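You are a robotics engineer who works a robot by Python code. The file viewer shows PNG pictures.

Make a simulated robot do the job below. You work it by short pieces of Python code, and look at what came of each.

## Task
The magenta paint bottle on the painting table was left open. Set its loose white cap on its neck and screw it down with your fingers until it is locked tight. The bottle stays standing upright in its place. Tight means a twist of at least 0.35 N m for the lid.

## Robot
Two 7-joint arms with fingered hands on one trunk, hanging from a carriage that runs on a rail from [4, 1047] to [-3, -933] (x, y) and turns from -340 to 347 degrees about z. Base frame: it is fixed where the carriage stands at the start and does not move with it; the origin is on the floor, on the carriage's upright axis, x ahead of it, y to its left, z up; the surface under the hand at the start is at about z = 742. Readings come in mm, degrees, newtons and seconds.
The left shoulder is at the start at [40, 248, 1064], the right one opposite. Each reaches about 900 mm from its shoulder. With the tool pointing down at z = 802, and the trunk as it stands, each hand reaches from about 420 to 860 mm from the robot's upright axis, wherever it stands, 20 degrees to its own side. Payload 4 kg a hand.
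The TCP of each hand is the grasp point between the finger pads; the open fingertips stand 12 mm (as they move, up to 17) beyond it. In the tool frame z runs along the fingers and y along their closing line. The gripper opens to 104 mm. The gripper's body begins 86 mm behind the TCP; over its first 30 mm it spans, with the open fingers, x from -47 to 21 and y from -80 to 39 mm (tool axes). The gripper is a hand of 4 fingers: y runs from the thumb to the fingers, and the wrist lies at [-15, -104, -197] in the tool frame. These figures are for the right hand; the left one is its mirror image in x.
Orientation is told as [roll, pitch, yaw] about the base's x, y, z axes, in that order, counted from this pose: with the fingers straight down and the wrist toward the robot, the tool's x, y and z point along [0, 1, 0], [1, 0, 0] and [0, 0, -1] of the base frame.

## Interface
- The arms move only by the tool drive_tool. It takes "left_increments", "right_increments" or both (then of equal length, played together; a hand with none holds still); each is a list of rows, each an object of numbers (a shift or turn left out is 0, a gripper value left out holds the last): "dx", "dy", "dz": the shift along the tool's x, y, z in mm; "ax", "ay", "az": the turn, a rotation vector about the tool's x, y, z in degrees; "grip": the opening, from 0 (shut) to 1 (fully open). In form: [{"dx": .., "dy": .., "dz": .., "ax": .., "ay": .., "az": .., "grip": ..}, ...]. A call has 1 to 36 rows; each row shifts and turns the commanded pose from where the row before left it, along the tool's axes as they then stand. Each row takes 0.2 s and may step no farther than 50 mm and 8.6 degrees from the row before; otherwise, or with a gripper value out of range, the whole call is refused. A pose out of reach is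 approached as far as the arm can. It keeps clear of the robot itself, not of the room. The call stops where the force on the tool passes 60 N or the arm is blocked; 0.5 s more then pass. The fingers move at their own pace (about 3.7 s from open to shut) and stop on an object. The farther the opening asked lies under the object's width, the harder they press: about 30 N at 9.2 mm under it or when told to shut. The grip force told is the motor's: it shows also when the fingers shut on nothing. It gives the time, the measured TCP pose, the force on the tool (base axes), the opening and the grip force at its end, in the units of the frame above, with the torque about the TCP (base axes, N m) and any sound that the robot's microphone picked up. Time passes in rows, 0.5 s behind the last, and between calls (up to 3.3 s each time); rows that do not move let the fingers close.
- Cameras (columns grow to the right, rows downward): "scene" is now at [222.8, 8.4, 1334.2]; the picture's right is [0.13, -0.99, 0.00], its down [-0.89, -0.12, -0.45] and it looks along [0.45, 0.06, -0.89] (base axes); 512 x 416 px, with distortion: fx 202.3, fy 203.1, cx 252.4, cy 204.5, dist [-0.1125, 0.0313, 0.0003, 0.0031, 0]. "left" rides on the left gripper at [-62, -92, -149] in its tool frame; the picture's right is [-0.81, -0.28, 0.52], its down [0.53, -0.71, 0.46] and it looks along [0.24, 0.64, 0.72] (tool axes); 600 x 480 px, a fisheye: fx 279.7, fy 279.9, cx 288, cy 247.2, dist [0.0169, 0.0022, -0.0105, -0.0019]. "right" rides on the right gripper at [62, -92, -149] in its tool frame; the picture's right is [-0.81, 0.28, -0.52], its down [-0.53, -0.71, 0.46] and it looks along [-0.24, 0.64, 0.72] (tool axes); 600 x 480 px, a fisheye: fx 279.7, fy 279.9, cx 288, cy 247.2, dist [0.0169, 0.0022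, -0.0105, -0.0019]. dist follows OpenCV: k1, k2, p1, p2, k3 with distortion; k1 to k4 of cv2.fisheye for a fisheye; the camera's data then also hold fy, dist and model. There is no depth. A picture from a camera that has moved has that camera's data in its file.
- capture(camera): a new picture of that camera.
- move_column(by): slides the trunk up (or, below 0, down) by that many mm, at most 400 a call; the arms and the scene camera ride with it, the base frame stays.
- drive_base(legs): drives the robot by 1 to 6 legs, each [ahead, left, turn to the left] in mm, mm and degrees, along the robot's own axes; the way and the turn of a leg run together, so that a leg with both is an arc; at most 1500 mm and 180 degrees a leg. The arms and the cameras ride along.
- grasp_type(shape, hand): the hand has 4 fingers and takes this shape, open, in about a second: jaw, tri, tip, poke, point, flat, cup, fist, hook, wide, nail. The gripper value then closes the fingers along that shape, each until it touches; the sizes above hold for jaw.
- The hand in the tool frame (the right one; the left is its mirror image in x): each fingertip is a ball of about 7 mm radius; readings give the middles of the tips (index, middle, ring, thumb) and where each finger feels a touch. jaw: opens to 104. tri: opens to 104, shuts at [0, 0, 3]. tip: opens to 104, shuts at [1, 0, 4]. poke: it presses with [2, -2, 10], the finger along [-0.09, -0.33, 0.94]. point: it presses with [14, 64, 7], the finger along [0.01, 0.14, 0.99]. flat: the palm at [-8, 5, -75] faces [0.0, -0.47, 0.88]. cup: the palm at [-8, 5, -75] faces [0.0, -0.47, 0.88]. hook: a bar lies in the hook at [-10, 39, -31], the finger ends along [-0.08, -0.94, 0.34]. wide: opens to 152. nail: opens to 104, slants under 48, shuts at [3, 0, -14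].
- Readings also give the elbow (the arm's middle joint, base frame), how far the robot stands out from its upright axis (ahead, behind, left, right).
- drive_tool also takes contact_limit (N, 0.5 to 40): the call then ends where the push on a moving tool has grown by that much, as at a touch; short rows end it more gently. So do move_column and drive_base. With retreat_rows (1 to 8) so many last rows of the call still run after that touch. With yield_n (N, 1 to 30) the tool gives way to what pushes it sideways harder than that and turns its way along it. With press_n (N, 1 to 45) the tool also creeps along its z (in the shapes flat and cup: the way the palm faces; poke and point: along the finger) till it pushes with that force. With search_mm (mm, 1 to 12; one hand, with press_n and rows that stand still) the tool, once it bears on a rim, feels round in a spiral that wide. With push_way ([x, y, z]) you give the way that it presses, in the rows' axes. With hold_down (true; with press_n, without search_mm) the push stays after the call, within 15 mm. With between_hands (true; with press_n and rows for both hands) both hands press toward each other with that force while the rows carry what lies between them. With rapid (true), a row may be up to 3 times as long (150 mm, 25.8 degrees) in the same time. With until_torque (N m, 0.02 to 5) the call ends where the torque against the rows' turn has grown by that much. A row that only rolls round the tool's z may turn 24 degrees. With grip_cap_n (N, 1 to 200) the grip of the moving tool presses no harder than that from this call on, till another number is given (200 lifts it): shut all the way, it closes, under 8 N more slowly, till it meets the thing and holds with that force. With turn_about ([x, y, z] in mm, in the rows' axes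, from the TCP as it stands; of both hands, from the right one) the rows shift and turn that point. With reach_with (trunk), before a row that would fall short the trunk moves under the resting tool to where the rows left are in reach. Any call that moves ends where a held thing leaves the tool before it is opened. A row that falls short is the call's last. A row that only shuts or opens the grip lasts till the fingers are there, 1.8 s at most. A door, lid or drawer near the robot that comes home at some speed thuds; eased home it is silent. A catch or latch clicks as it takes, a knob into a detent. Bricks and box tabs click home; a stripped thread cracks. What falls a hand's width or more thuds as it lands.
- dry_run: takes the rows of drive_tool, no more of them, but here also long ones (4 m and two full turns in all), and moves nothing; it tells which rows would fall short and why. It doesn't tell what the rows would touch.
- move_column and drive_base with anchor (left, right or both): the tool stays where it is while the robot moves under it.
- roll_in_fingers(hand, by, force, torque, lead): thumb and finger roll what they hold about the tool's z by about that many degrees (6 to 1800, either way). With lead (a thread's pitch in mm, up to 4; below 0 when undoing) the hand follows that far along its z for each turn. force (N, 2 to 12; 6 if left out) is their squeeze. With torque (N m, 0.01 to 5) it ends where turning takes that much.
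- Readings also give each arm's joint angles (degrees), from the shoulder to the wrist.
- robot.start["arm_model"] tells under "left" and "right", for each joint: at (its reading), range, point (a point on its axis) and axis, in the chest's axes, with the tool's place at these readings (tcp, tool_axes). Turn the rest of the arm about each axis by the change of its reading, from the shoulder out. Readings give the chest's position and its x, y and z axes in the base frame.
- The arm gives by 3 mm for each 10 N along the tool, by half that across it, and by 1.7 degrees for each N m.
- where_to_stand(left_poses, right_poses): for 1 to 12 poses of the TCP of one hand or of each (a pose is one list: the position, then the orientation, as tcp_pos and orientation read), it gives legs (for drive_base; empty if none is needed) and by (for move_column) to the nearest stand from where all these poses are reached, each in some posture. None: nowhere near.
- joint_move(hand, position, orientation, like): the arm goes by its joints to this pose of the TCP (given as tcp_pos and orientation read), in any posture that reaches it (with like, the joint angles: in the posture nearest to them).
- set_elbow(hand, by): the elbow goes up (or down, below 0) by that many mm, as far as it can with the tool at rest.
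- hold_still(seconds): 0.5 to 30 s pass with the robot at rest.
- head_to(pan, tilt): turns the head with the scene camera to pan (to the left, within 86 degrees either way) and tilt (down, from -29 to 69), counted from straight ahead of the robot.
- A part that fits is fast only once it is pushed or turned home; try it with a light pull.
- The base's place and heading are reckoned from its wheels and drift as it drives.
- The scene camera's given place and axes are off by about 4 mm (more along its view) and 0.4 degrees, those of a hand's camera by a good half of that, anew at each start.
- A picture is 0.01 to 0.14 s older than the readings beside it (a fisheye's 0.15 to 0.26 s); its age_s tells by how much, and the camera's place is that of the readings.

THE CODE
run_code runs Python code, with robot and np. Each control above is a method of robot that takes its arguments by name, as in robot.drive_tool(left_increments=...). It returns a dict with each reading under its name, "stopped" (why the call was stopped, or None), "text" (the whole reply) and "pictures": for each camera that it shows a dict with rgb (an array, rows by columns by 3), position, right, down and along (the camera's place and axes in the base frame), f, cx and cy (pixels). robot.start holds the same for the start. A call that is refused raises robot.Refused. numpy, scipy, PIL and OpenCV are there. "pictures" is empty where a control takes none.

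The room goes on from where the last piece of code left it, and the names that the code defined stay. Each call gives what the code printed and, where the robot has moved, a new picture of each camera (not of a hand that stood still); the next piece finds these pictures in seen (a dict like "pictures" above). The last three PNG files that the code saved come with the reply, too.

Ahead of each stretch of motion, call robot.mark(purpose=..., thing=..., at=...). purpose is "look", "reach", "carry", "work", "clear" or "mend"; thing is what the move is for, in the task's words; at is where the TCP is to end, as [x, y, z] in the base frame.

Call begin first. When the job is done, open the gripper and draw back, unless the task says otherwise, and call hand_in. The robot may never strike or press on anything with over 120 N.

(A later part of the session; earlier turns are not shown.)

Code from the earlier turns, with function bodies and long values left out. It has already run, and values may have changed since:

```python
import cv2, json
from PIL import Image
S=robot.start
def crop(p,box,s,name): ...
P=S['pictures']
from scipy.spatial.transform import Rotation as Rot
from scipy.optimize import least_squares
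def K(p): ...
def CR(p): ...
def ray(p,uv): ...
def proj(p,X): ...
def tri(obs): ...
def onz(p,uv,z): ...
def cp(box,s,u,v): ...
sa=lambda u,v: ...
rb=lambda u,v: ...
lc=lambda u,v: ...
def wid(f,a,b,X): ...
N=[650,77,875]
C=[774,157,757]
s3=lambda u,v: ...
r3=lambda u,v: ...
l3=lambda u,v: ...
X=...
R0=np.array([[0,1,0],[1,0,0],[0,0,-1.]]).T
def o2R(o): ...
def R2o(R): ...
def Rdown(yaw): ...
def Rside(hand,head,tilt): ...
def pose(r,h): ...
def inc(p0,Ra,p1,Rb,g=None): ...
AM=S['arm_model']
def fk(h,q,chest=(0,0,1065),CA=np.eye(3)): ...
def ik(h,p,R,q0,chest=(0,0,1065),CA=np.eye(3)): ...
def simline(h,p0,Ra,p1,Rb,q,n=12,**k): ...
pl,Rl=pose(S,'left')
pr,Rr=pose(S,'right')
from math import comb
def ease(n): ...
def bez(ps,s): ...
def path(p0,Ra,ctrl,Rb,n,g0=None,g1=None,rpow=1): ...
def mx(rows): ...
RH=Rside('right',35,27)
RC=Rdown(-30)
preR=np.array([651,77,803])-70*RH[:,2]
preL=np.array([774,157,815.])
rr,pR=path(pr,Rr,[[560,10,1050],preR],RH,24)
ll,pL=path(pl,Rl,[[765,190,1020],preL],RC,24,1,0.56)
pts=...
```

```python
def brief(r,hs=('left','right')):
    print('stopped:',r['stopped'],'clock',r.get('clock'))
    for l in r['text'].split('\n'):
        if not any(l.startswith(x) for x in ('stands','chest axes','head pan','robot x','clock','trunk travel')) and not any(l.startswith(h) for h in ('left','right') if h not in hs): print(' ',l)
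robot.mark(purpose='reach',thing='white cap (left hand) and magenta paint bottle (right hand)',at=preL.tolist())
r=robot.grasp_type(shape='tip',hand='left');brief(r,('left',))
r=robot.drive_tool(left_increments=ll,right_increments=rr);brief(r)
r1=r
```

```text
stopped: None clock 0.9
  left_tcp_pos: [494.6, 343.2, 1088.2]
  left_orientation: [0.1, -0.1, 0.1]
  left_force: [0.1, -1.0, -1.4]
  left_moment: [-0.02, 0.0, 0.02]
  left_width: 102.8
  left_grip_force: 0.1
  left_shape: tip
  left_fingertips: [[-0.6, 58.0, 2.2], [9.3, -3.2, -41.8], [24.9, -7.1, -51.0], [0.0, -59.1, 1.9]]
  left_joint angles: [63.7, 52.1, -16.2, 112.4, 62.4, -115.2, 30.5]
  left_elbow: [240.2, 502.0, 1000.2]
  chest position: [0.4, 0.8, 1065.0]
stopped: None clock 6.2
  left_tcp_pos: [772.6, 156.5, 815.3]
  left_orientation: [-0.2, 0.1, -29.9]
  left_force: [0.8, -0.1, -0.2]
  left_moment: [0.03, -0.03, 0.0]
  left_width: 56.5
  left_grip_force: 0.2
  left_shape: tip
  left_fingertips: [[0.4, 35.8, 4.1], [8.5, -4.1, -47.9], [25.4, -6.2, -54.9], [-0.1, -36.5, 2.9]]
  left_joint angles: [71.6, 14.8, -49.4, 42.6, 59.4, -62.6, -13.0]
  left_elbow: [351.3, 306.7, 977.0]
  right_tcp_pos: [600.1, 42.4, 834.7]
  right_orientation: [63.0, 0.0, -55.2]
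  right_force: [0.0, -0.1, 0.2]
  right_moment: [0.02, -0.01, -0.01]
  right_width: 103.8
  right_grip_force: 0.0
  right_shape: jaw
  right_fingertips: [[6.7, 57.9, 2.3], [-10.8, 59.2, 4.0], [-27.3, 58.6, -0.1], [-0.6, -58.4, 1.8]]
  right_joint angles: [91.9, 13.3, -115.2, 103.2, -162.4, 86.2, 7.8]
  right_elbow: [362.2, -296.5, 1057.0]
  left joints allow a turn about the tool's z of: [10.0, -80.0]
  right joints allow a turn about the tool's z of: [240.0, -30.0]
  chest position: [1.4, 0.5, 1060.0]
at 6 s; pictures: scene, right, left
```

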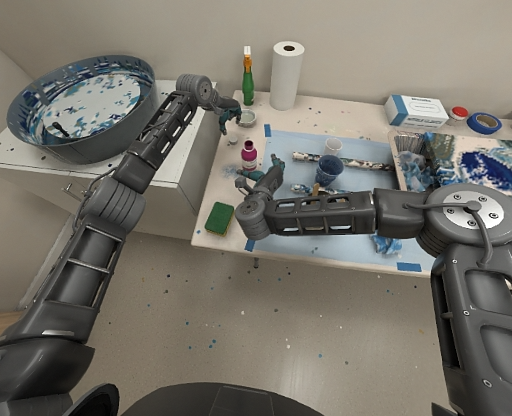

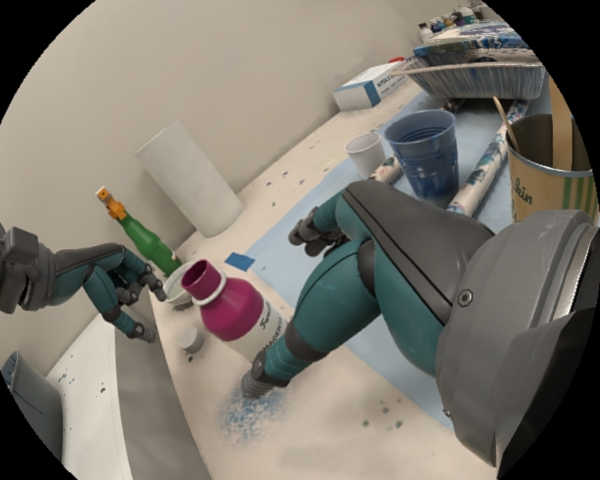

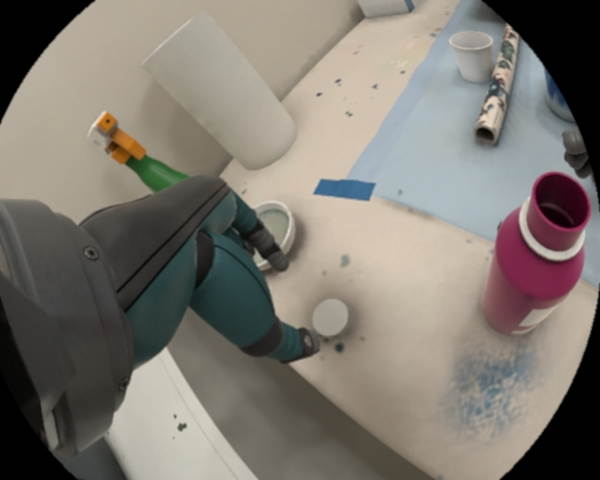

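```python
P1={k:dict(v) for k,v in seen.items()}
for k,p in P1.items(): print(k,p['position'],p['along'])
crop(P1['left'],(295,240,375,365),8,'a.png')
crop(P1['left'],(475,160,600,345),6,'b.png')
crop(P1['right'],(165,240,295,375),8,'c.png')
```

```text
scene [ 222.7    8.5 1330.7] [ 0.45  0.06 -0.89]
right [461.   57.6 957.8] [ 0.81 -0.22 -0.55]
left [661.6 149.8 964.1] [ 0.68 -0.11 -0.73]
at 6 s; pictures: a.png, b.png, c.png
```

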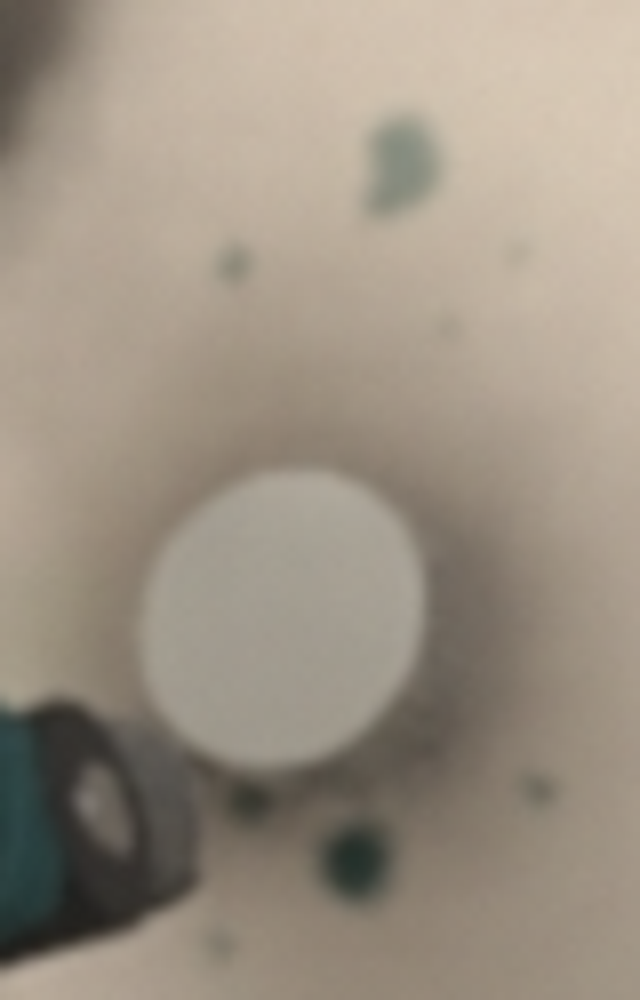

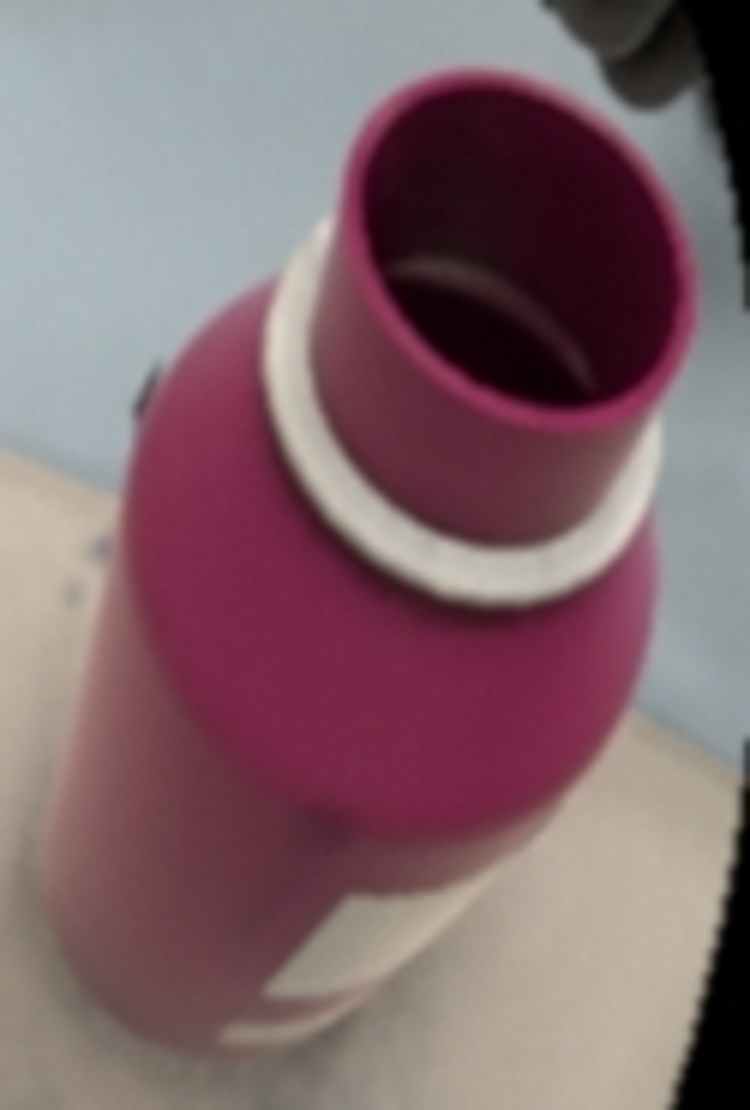

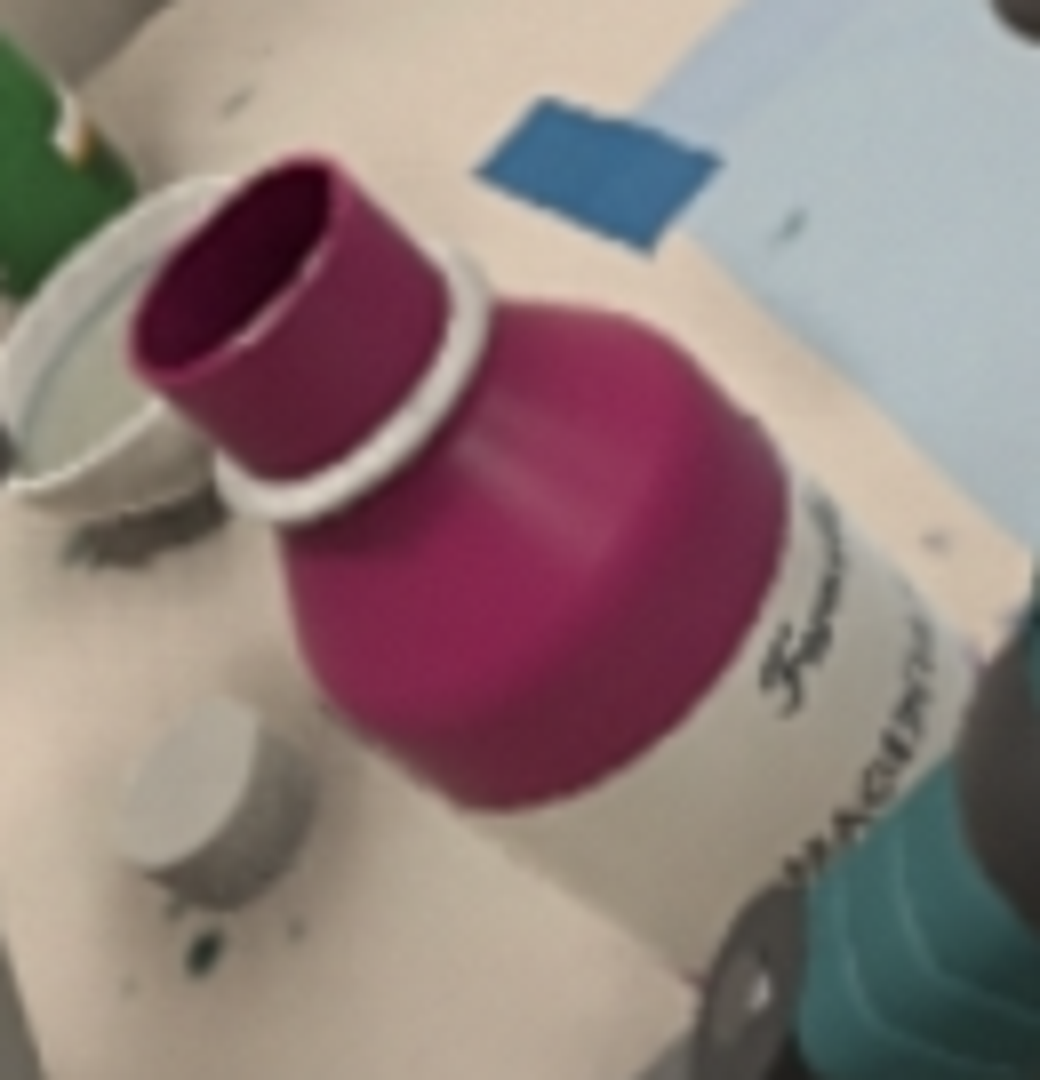

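```python
for k in P: P[k]['cam']=k;P1[k]['cam']=k
la=lambda u,v:(P1['left'],cp((295,240),8,u,v))
lb=lambda u,v:(P1['left'],cp((475,160),6,u,v))
rc=lambda u,v:(P1['right'],cp((165,240),8,u,v))
l1=lambda u,v:(P1['left'],(u-.5,v-.5))
q1=lambda u,v:(P1['right'],(u-.5,v-.5))
OBS={
'neck':[sa(465,290),rb(363,320),lc(672,203),rc(236,268)],
'cap':[sa(279,240),rb(435,190),lc(157,394),la(284,618),rc(193,784)],
'dot':[sa(223,303),rb(336,238),lc(148,496),la(355,861),rc(204,952)],
'dot2':[sa(457,223),rb(655,277),lc(262,267),la(402,165)],
'dot4':[rb(622,211),lc(181,279),la(234,264)],
'dot5':[sa(716,281),lc(521,134),rc(793,224),l1(400,192),r3(511,569)],
'tape1':pts['tape1']+[rc(598,173),l1(344.5,189)],
'tape2':pts['tape2'],
'dotA':pts['dotA']+[l1(319,95)],
'dotB':pts['dotB']+[l1(339,81)],
'roll':pts['roll top'],'cabdot':pts['cab dot'],'cabc':pts['cab far corner'],
}
TABLE=['dot','dot2','dot4','dot5','tape1','tape2','dotA','dotB']
CIRC={'neck':[lb(*a) for a in [(470,67),(400,88),(350,160),(352,250),(400,335),(480,405),(570,432),(650,410),(697,310),(675,205),(620,130),(550,85)]],
      'cap':[la(*a) for a in [(300,467),(210,493),(152,570),(141,650),(175,735),(260,770),(350,740),(412,665),(427,590),(390,503)]]}
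def adj(p,m,e=np.zeros(6)):
    Rc=CR(p);q=dict(p);q['position']=p['position']+Rc@(m[:3]+e[:3])
    Rn=Rc@Rot.from_rotvec(np.radians(m[3:]+e[3:])).as_matrix();q['right'],q['down'],q['along']=Rn.T;return q
def bundle():
    names=list(OBS);cams=['scene','left','right'];pics={}
    for v in list(OBS.values())+list(CIRC.values()):
        for p,_ in v: pics[id(p)]=p
    ids=list(pics);cn=list(CIRC)
    x0=np.r_[np.zeros(18+6*len(ids)),np.ravel([tri(OBS[n])[0] for n in names]),[14]*len(cn),742]
    def un(x):
        M=dict(zip(cams,x[:18].reshape(3,6)));o=18+6*len(ids);E=dict(zip(ids,x[18:o].reshape(-1,6)))
        X=dict(zip(names,x[o:o+3*len(names)].reshape(-1,3)));return M,E,X,dict(zip(cn,x[o+3*len(names):-1])),x[-1]
    def f(x):
        M,E,X,Rr_,zt=un(x);A={i:adj(pics[i],M[pics[i]['cam']],E[i]) for i in ids};res=[]
        for n in names:
            for p,uv in OBS[n]: res+=list((proj(A[id(p)],X[n])[0]-uv)/0.4)
            if n in TABLE: res.append((X[n][2]-zt)/0.4)
        for n in cn:
            for p,uv in CIRC[n]: res.append((np.linalg.norm(onz(A[id(p)],uv,X[n][2])-X[n])-Rr_[n])/0.4)
        for c in cams: res+=list(M[c]/(np.array([3,3,5,.3,.3,.3])*(1 if c=='scene' else .55)))
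        for i in ids: res+=list(E[i]/np.array([.5,.5,.5,.1,.1,.1]))
        res.append((zt-742)/2)
        return np.array(res)
    s=least_squares(f,x0,loss='soft_l1');print('cost',s.cost,len(s.fun));return un(s.x)
M,E,X,RAD,zt=bundle()
print(M,RAD,zt);print(X['neck'],X['cap'])
AR=adj(P1['right'],M['right']);AL=adj(P1['left'],M['left'])
def circ(c,r,n=60): 
    t=np.linspace(0,2*np.pi,n);return np.array(c)+r*np.stack([np.cos(t),np.sin(t),0*t],1)
def over(p,box,s,name,curves):
    im=Image.fromarray(p['rgb']).crop(box); im=np.array(im.resize((im.width*s,im.height*s),Image.BICUBIC))
    for c in curves:
        for u in (proj(p,c)+.5-box[:2])*s: cv2.circle(im,(int(u[0]),int(u[1])),2,(0,255,0),-1)
    Image.fromarray(im).save(name)
N=X['neck'];C=X['cap']
cur=[circ(N,RAD['neck']),circ(N-[0,0,19],17),circ([*N[:2],835],25.5),circ([*N[:2],zt],25.5),circ(C,RAD['cap']),circ([*C[:2],zt],RAD['cap'])]
over(AR,(165,240,295,375),8,'c.png',cur);over(AL,(475,160,600,345),6,'b.png',cur)
```

```text
Traceback (most recent call last):
  File "code9", line 15, in <module>
    'tape1':pts['tape1']+[rc(598,173),l1(344.5,189)],
            ~~~^^^^^^^^^
IndexError: only integers, slices (`:`), ellipsis (`...`), numpy.newaxis (`None`) and integer or boolean arrays are valid indices
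at 6 s; pictures: none, as the robot has not moved
```

```python
OBS={
'neck':[sa(465,290),rb(363,320),lc(672,203),rc(236,268)],
'cap':[sa(279,240),rb(435,190),lc(157,394),la(284,618),rc(193,784)],
'dot':[sa(223,303),rb(336,238),lc(148,496),la(355,861),rc(204,952)],
'dot2':[sa(457,223),rb(655,277),lc(262,267),la(402,165)],
'dot4':[rb(622,211),lc(181,279),la(234,264)],
'dot5':[sa(716,281),lc(521,134),rc(793,224),l1(400,192),r3(511,569)],
'tape1':[s3(803,394),r3(541,511),l3(1286,452),rc(598,173),l1(344.5,189)],
'tape2':[s3(756,718),r3(140,1024),l3(1698,912)],
'dotA':[s3(930,328),r3(796,518),l3(1312,284),l1(319,95)],
'dotB':[s3(955,343),r3(826,553),l3(1351,274),l1(339,81)],
'roll':[s3(866,148),r3(808,230),l3(1118,128)],'cabdot':[s3(572,374),r3(246,320),l3(963,667)],'cabc':[s3(651,249),r3(489,224),l3(892,456)],
}
TABLE=['dot','dot2','dot4','dot5','tape1','tape2','dotA','dotB']
CIRC={'neck':[lb(*a) for a in [(470,67),(400,88),(350,160),(352,250),(400,335),(480,405),(570,432),(650,410),(697,310),(675,205),(620,130),(550,85)]],
      'cap':[la(*a) for a in [(300,467),(210,493),(152,570),(141,650),(175,735),(260,770),(350,740),(412,665),(427,590),(390,503)]]}
def adj(p,m,e=np.zeros(6)):
    Rc=CR(p);q=dict(p);q['position']=p['position']+Rc@(m[:3]+e[:3])
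    Rn=Rc@Rot.from_rotvec(np.radians(m[3:]+e[3:])).as_matrix();q['right'],q['down'],q['along']=Rn.T;return q
def bundle():
    names=list(OBS);cams=['scene','left','right'];pics={}
    for v in list(OBS.values())+list(CIRC.values()):
        for p,_ in v: pics[id(p)]=p
    ids=list(pics);cn=list(CIRC)
    x0=np.r_[np.zeros(18+6*len(ids)),np.ravel([tri(OBS[n])[0] for n in names]),[14]*len(cn),742]
    def un(x):
        M=dict(zip(cams,x[:18].reshape(3,6)));o=18+6*len(ids);E=dict(zip(ids,x[18:o].reshape(-1,6)))
        X=dict(zip(names,x[o:o+3*len(names)].reshape(-1,3)));return M,E,X,dict(zip(cn,x[o+3*len(names):-1])),x[-1]
    def f(x):
        M,E,X,Rr_,zt=un(x);A={i:adj(pics[i],M[pics[i]['cam']],E[i]) for i in ids};res=[]
        for n in names:
            for p,uv in OBS[n]: res+=list((proj(A[id(p)],X[n])[0]-uv)/0.4)
            if n in TABLE: res.append((X[n][2]-zt)/0.4)
        for n in cn:
            for p,uv in CIRC[n]: res.append((np.linalg.norm(onz(A[id(p)],uv,X[n][2])-X[n])-Rr_[n])/0.4)
        for c in cams: res+=list(M[c]/(np.array([3,3,5,.3,.3,.3])*(1 if c=='scene' else .55)))
        for i in ids: res+=list(E[i]/np.array([.5,.5,.5,.1,.1,.1]))
        res.append((zt-742)/2)
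        return np.array(res)
    s=least_squares(f,x0,loss='soft_l1');print('cost',s.cost,len(s.fun));return un(s.x)
M,E,X,RAD,zt=bundle()
print(M,RAD,zt);print(X['neck'],X['cap'])
AR=adj(P1['right'],M['right']);AL=adj(P1['left'],M['left'])
def circ(c,r,n=60): 
    t=np.linspace(0,2*np.pi,n);return np.array(c)+r*np.stack([np.cos(t),np.sin(t),0*t],1)
def over(p,box,s,name,curves):
    im=Image.fromarray(p['rgb']).crop(box); im=np.array(im.resize((im.width*s,im.height*s),Image.BICUBIC))
    for c in curves:
        for u in (proj(p,c)+.5-box[:2])*s: cv2.circle(im,(int(u[0]),int(u[1])),2,(0,255,0),-1)
    Image.fromarray(im).save(name)
N=X['neck'];C=X['cap']
cur=[circ(N,RAD['neck']),circ(N-[0,0,19],17),circ([*N[:2],835],25.5),circ([*N[:2],zt],25.5),circ(C,RAD['cap']),circ([*C[:2],zt],RAD['cap'])]
over(AR,(165,240,295,375),8,'c.png',cur);over(AL,(475,160,600,345),6,'b.png',cur)
```

```text
cost 16.87897076092757 181
{'scene': array([ 2.23,  3.54, -0.61, -0.25,  0.1 , -0.04]), 'left': array([-0.14,  2.11, -1.66,  0.02,  0.09,  0.06]), 'right': array([ 0.03, -0.8 , -1.83, -0.13,  0.06,  0.07])} {'neck': np.float64(13.427061510130672), 'cap': np.float64(16.480167551411405)} 741.3145815144338
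[647.14  74.56 873.42] [771.69 154.59 755.27]
at 6 s; pictures: c.png, b.png
```

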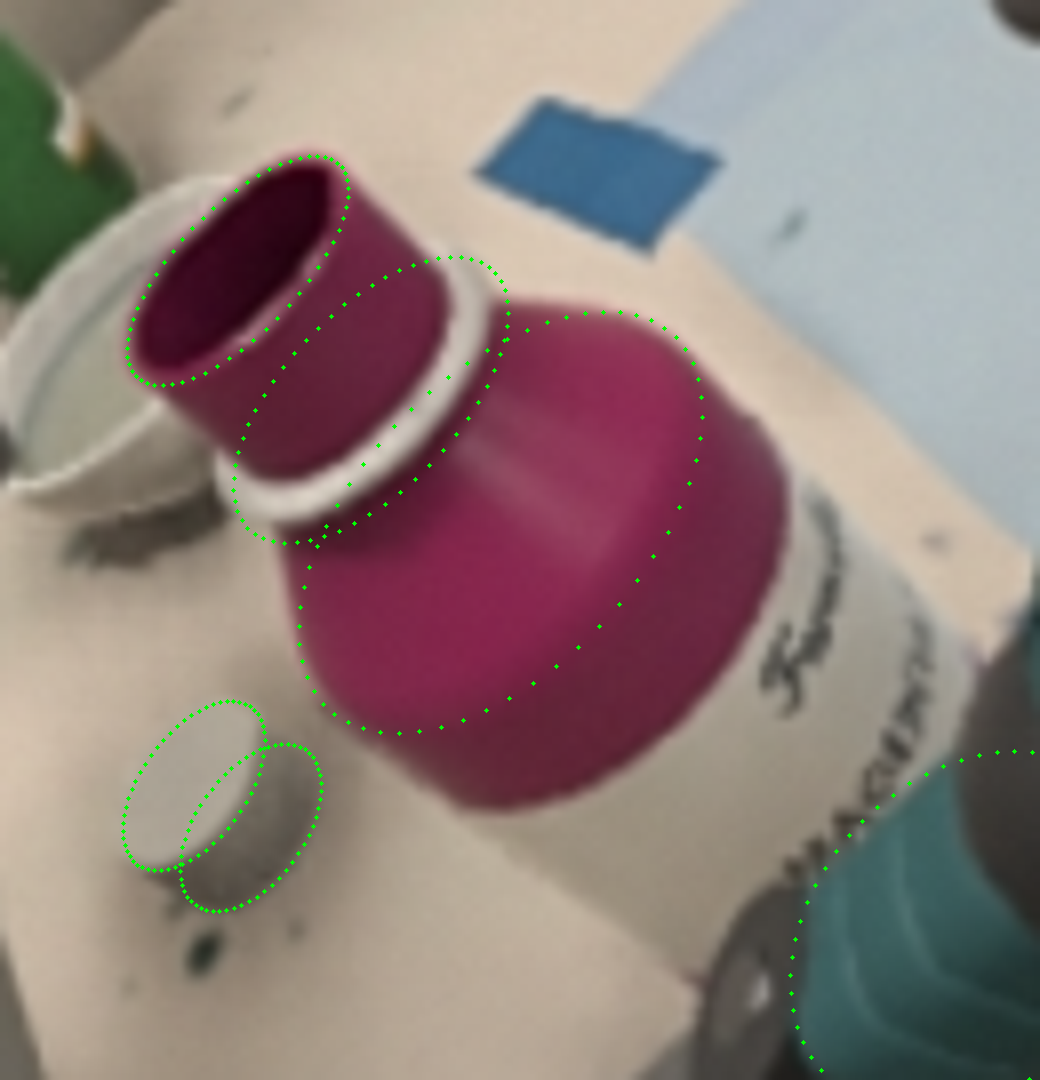

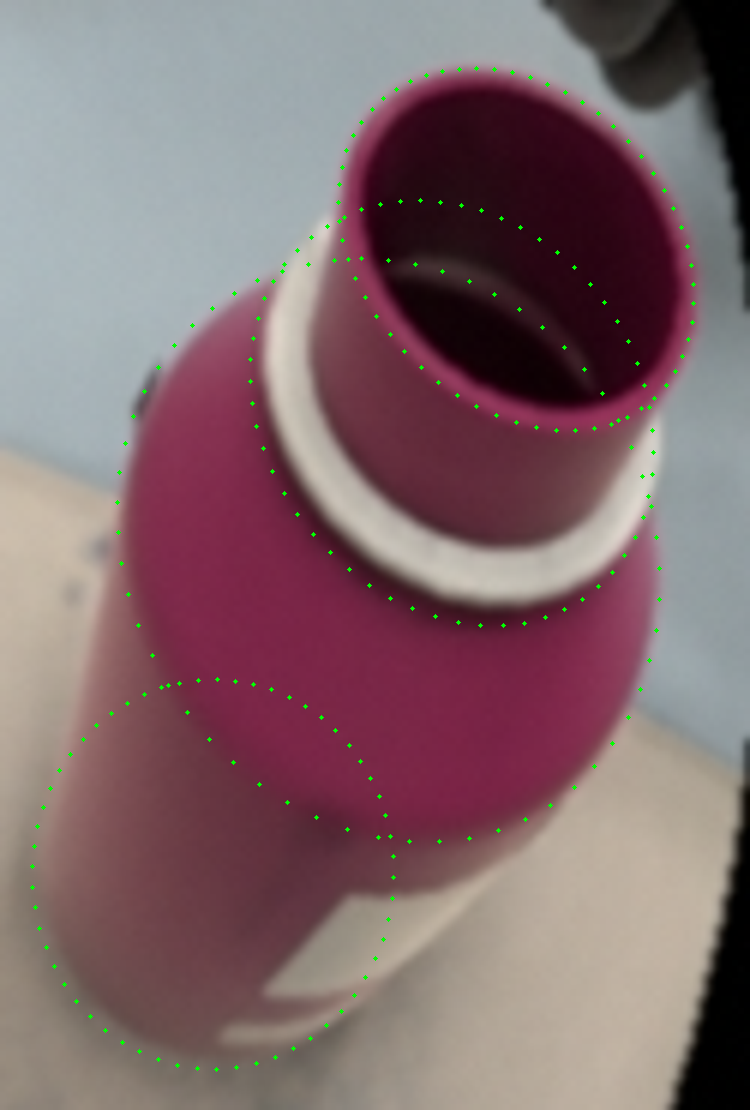

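```python
pl,Rl=pose(r,'left');pr,Rr=pose(r,'right')
gL=np.array([C[0]+0.3,C[1],755.0]);gR=np.array([N[0],N[1],802.])
ll,_=path(pl,Rl,[gL],RC,12,0.56,0.47)
rr,_=path(pr,Rr,[gR],RH,12,1.0,0.68)
print(robot.dry_run(left_increments=ll,right_increments=rr)['text'])
robot.mark(purpose='reach',thing='white cap (left hand) and magenta paint bottle (right hand)',at=gL.tolist())
r=robot.drive_tool(left_increments=ll,right_increments=rr,contact_limit=5);brief(r)
P2={k:dict(v,cam=k) for k,v in r['pictures'].items()}
AR=adj(P2['right'],M['right']);AL=adj(P2['left'],M['left'])
def tips(r,h):
    p,R=pose(r,h);return p+np.array(r[h+'_fingertips'])@R.T
def ball(p,c,rad=7):
    d=c-p['position'];d/=np.linalg.norm(d);a=np.cross(d,[0,0,1]);a/=np.linalg.norm(a);b=np.cross(d,a);t=np.linspace(0,6.28,24)[:,None]
    return c+rad*(a*np.cos(t)+b*np.sin(t))
T=tips(r,'left');print(T,tips(r,'right'))
over(AL,(240,215,370,355),7,'a.png',[circ(C,16.5),ball(AL,T[0]),ball(AL,T[3])])
over(AR,(90,190,350,400),4,'b.png',cur+[ball(AR,T[0]),ball(AR,T[3])]+[ball(AR,t) for t in tips(r,'right')])
```

```text
every row is in reach
left fingertips at the last pose, as now bent (base frame): [[803.0, 137.0, 750.0], [774.0, 164.0, 801.0], [779.0, 180.0, 809.0], [742.0, 173.0, 751.0]]
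right fingertips at the last pose, as now bent (base frame): [[685.0, 30.0, 806.0], [680.0, 26.0, 790.0], [671.0, 19.0, 777.0], [615.0, 124.0, 801.0]]
stopped: None clock 9.8
  left_tcp_pos: [772.3, 154.6, 754.9]
  left_orientation: [0.0, -0.1, -30.3]
  left_force: [-0.4, 0.5, 0.6]
  left_moment: [0.03, 0.02, 0.02]
  left_width: 49.7
  left_grip_force: 0.0
  left_shape: tip
  left_fingertips: [[0.7, 30.4, 3.4], [8.5, -4.1, -47.9], [25.4, -6.2, -54.9], [-1.0, -33.1, 3.3]]
  left_joint angles: [67.6, 12.5, -49.1, 37.6, 58.9, -56.2, -16.9]
  left_elbow: [345.1, 296.1, 959.0]
  right_tcp_pos: [646.2, 74.3, 801.5]
  right_orientation: [63.0, 0.0, -55.0]
  right_force: [0.8, -0.1, 0.1]
  right_moment: [0.01, -0.03, 0.01]
  right_width: 70.0
  right_grip_force: 0.0
  right_shape: jaw
  right_fingertips: [[6.5, 42.1, 4.3], [-10.9, 42.7, 3.6], [-27.2, 43.9, 0.4], [-0.3, -43.2, 2.9]]
  right_joint angles: [88.2, 5.2, -117.0, 86.9, -162.3, 78.3, 7.8]
  right_elbow: [364.4, -249.2, 1040.2]
  left joints allow a turn about the tool's z of: [10.0, -70.0]
  right joints allow a turn about the tool's z of: [300.0, -30.0]
  chest position: [0.2, 0.7, 1063.6]
Traceback (most recent call last):
  File "code11", line 10, in <module>
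    AR=adj(P2['right'],M['right']);AL=adj(P2['left'],M['left'])
           ~~^^^^^^^^^
KeyError: 'right'
at 10 s; pictures: scene, right, left
```

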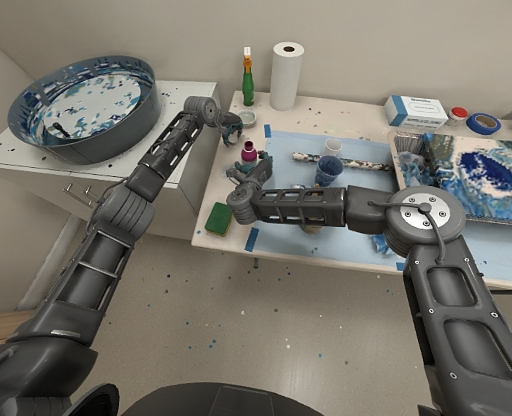

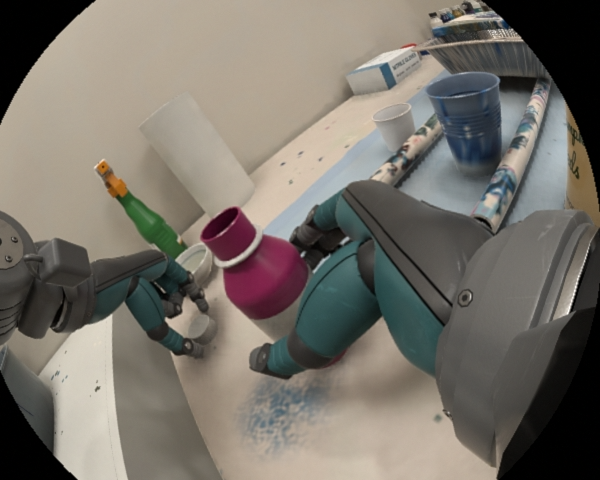

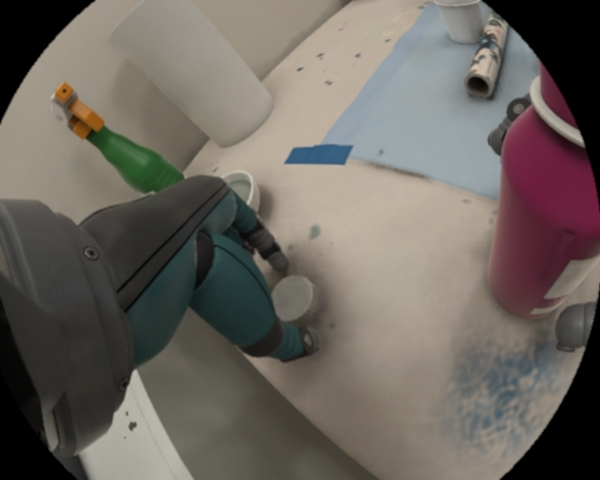

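```python
r2=r
P2={k:dict(v,cam=k) for k,v in seen.items()}
AR=adj(P2['right'],M['right']);AL=adj(P2['left'],M['left'])
def tips(r,h):
    p,R=pose(r,h);return p+np.array(r[h+'_fingertips'])@R.T
def ball(p,c,rad=7):
    d=c-p['position'];d/=np.linalg.norm(d);a=np.cross(d,[0,0,1]);a/=np.linalg.norm(a);b=np.cross(d,a);t=np.linspace(0,6.28,24)[:,None]
    return c+rad*(a*np.cos(t)+b*np.sin(t))
T=tips(r,'left');print(T,tips(r,'right'))
over(AL,(240,230,350,370),7,'a.png',[circ(C,16.5),circ(C-[0,0,14],16.5),ball(AL,T[0]),ball(AL,T[3])])
over(AR,(160,195,350,390),5,'b.png',cur+[ball(AR,T[0]),ball(AR,T[3])]+[ball(AR,t) for t in tips(r,'right')])
```

```text
[[798.91 139.86 751.55]
 [772.98 164.05 802.79]
 [779.68 179.71 809.79]
 [743.22 170.43 751.54]] [[675.9   43.7  805.34]
 [669.27  38.32 790.15]
 [661.56  31.46 777.08]
 [623.43 111.09 799.92]]
at 10 s; pictures: a.png, b.png
```

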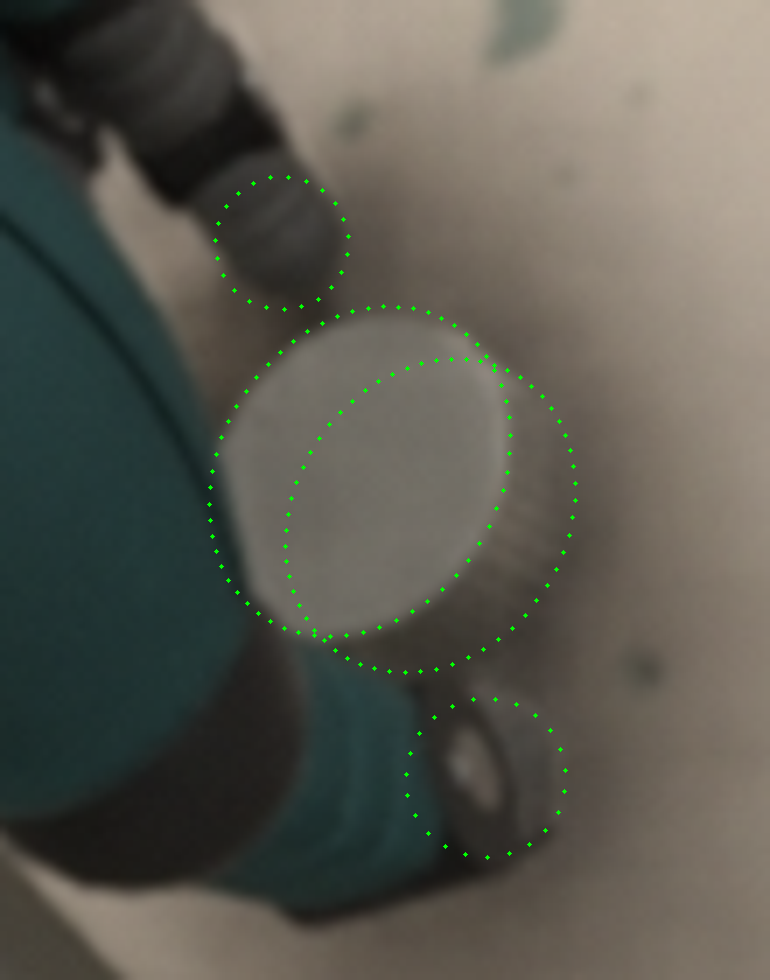

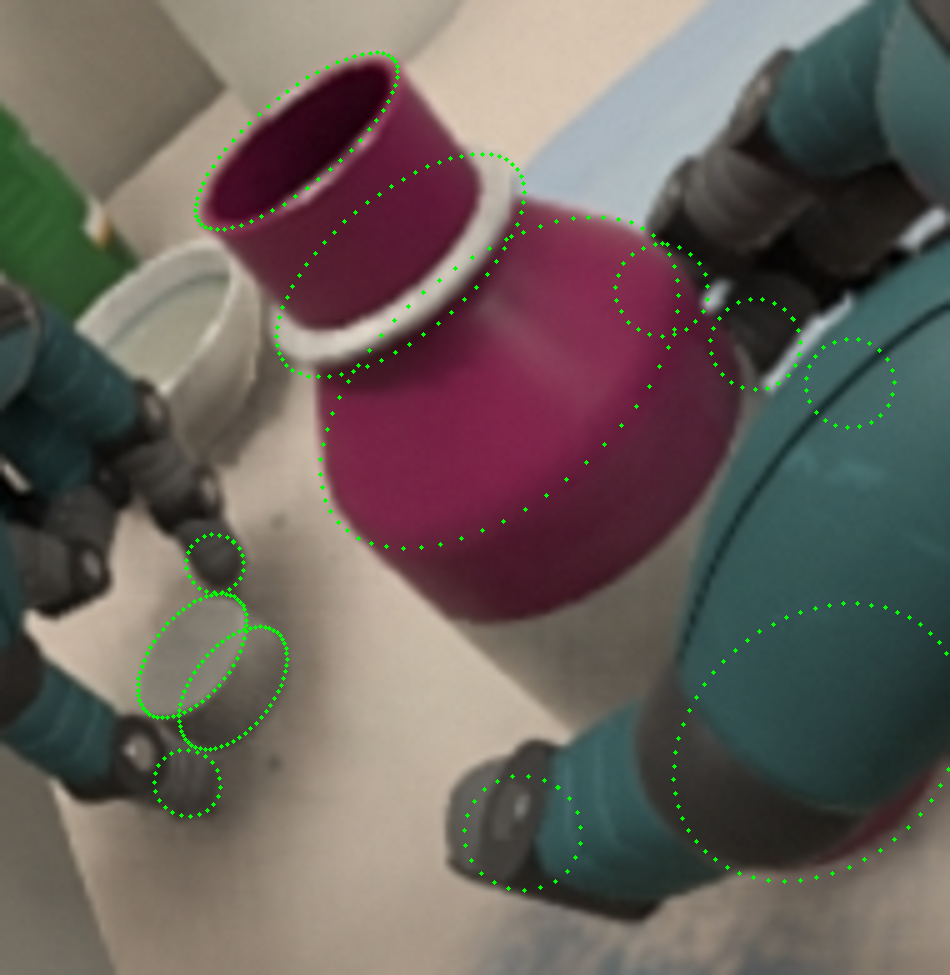

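```python
robot.mark(purpose='reach',thing='white cap (left hand) and magenta paint bottle (right hand)',at=[772,154.6,754])
r=robot.drive_tool(left_increments=[{'dz':1.0,'grip':0.0},{'grip':0.0},{},{}],right_increments=[{'grip':0.0},{'grip':0.0},{},{}],grip_cap_n=14);brief(r)
```

```text
stopped: None clock 11.1
  left_tcp_pos: [773.5, 153.6, 752.8]
  left_orientation: [0.0, -0.1, -30.3]
  left_force: [1.4, 0.4, 0.1]
  left_mean force: [0.08, -0.16, -0.03]
  left_moment: [-0.02, -0.03, 0.02]
  left_width: 27.8
  left_grip_force: 13.9
  left_shape: tip
  left_fingertips: [[-0.7, 18.0, 4.3], [9.5, -4.2, -49.0], [24.6, -7.3, -56.8], [-0.3, -22.2, 2.6]]
  left_touch: [[0.7, 14.9, 4.5], -, -, [0.3, -16.4, 3.4]]
  left_joint angles: [67.5, 12.4, -49.1, 37.5, 58.9, -56.1, -17.0]
  left_elbow: [346.7, 293.7, 958.8]
  right_tcp_pos: [646.3, 74.0, 801.7]
  right_orientation: [63.0, 0.0, -55.0]
  right_force: [-0.3, 0.9, 0.8]
  right_mean force: [-0.07, -0.56, 0.11]
  right_moment: [-0.01, 0.02, 0.01]
  right_width: 45.8
  right_grip_force: 14.2
  right_shape: jaw
  right_fingertips: [[6.9, 29.0, 3.5], [-11.1, 29.2, 4.7], [-26.8, 26.9, -0.1], [-0.6, -33.1, 3.1]]
  right_touch: [[5.9, 22.8, 4.4], [-10.7, 23.0, 4.4], [-26.5, 22.4, 2.7], [-0.1, -25.6, 2.9]]
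  right_joint angles: [88.2, 5.2, -117.0, 86.9, -162.3, 78.3, 7.8]
  right_elbow: [364.4, -249.2, 1040.2]
  left joints allow a turn about the tool's z of: [10.0, -70.0]
  right joints allow a turn about the tool's z of: [300.0, -30.0]
  chest position: [0.2, 0.6, 1063.6]
at 11 s; pictures: scene, right, left
```

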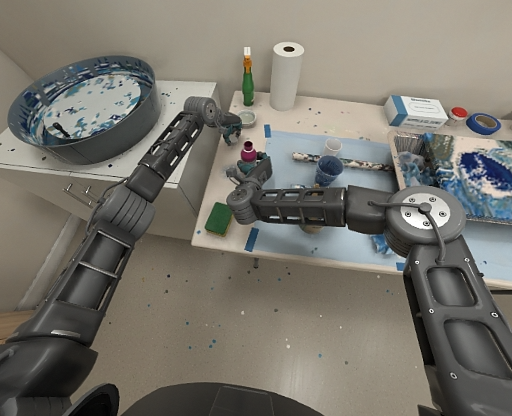

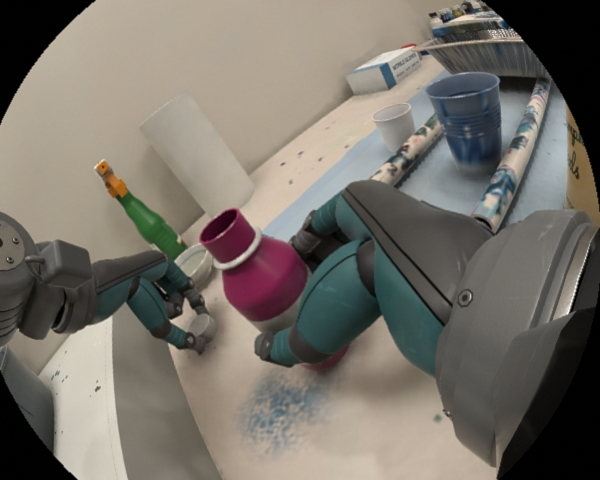

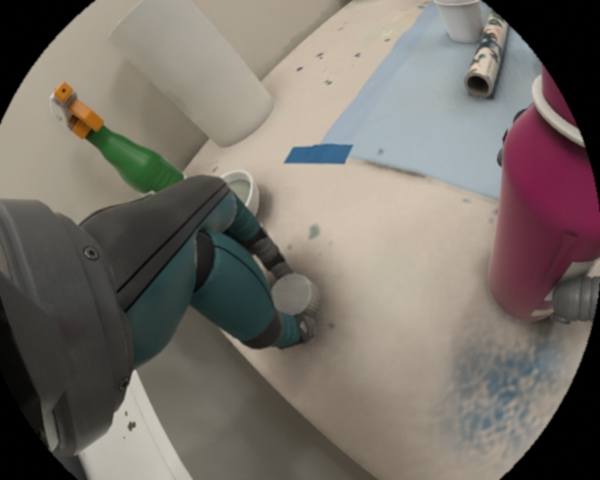

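```python
r3_=r;P3={k:dict(v,cam=k) for k,v in seen.items()}
pl,Rl=pose(r,'left')
RS=Rdown(-20)
hov=np.array([647.6,74.8,896.])
ll,ps=path(pl,Rl,[[773,154,880],[740,135,925],hov],RS,18)
print(mx(ll));print(np.array([p for p,_ in ps]))
d=robot.dry_run(left_increments=ll);print(d['text'])
if 'every row' in d['text']:
    robot.mark(purpose='carry',thing='white cap',at=hov.tolist())
    r=robot.drive_tool(left_increments=ll);brief(r)
    P4={k:dict(robot.capture(camera=k)['pictures'][k],cam=k) for k in ('left','right')}
    crop(P4['left'],(240,230,370,380),7,'a.png');crop(P4['right'],(140,130,300,300),6,'b.png')
```

```text
(np.float64(20.153195061232342), np.float64(0.8943301480450747))
[[773.48 153.61 755.68]
 [773.37 153.58 764.08]
 [772.95 153.41 777.26]
 [771.95 152.91 794.08]
 [769.97 151.83 813.14]
 [766.61 149.92 832.92]
 [761.5  146.92 851.94]
 [754.34 142.62 868.95]
 [745.01 136.92 882.97]
 [733.61 129.86 893.47]
 [720.47 121.61 900.3 ]
 [706.18 112.57 903.75]
 [691.58 103.24 904.41]
 [677.63  94.27 903.13]
 [665.38  86.35 900.83]
 [655.8   80.13 898.42]
 [649.7   76.16 896.65]
 [647.6   74.8  896.  ]]
every row is in reach
left fingertips at the last pose, as now bent (base frame): [[665.0, 69.0, 892.0], [646.0, 85.0, 945.0], [649.0, 101.0, 953.0], [625.0, 83.0, 893.0]]
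stopped: None clock 15.1
  left_tcp_pos: [647.1, 75.7, 896.8]
  left_orientation: [0.0, -0.2, -19.8]
  left_force: [0.2, -0.1, -0.7]
  left_moment: [0.01, -0.01, -0.06]
  left_width: 26.9
  left_grip_force: 13.9
  left_shape: tip
  left_fingertips: [[-0.7, 18.0, 4.3], [7.8, -3.8, -58.2], [25.0, -5.3, -66.0], [-0.2, -22.2, 3.3]]
  left_touch: [[-0.7, 15.0, 4.5], -, -, [0.3, -17.2, 3.0]]
  left_joint angles: [66.9, 24.7, -53.2, 88.1, 47.5, -81.7, 28.8]
  left_elbow: [326.8, 362.1, 961.3]
  right_tcp_pos: [646.3, 74.3, 801.8]
  right_orientation: [62.9, 0.0, -55.0]
  right_force: [-0.7, 0.4, 0.0]
  right_moment: [0.0, 0.06, -0.02]
  right_width: 42.4
  right_grip_force: 13.8
  right_shape: jaw
  right_fingertips: [[6.4, 27.9, 4.4], [-11.2, 28.6, 3.9], [-26.8, 26.9, -0.1], [0.0, -30.2, 2.9]]
  right_touch: [[6.2, 23.1, 3.5], [-10.4, 22.6, 4.2], [-26.0, 22.1, 2.8], [0.1, -25.9, 3.6]]
  right_joint angles: [88.1, 5.2, -117.0, 86.8, -162.3, 78.3, 7.8]
  right_elbow: [364.4, -249.2, 1040.2]
  left joints allow a turn about the tool's z of: [100.0, -120.0]
  chest position: [0.2, 0.7, 1063.9]
at 15 s; pictures: scene, right, left, a.png, b.png
```

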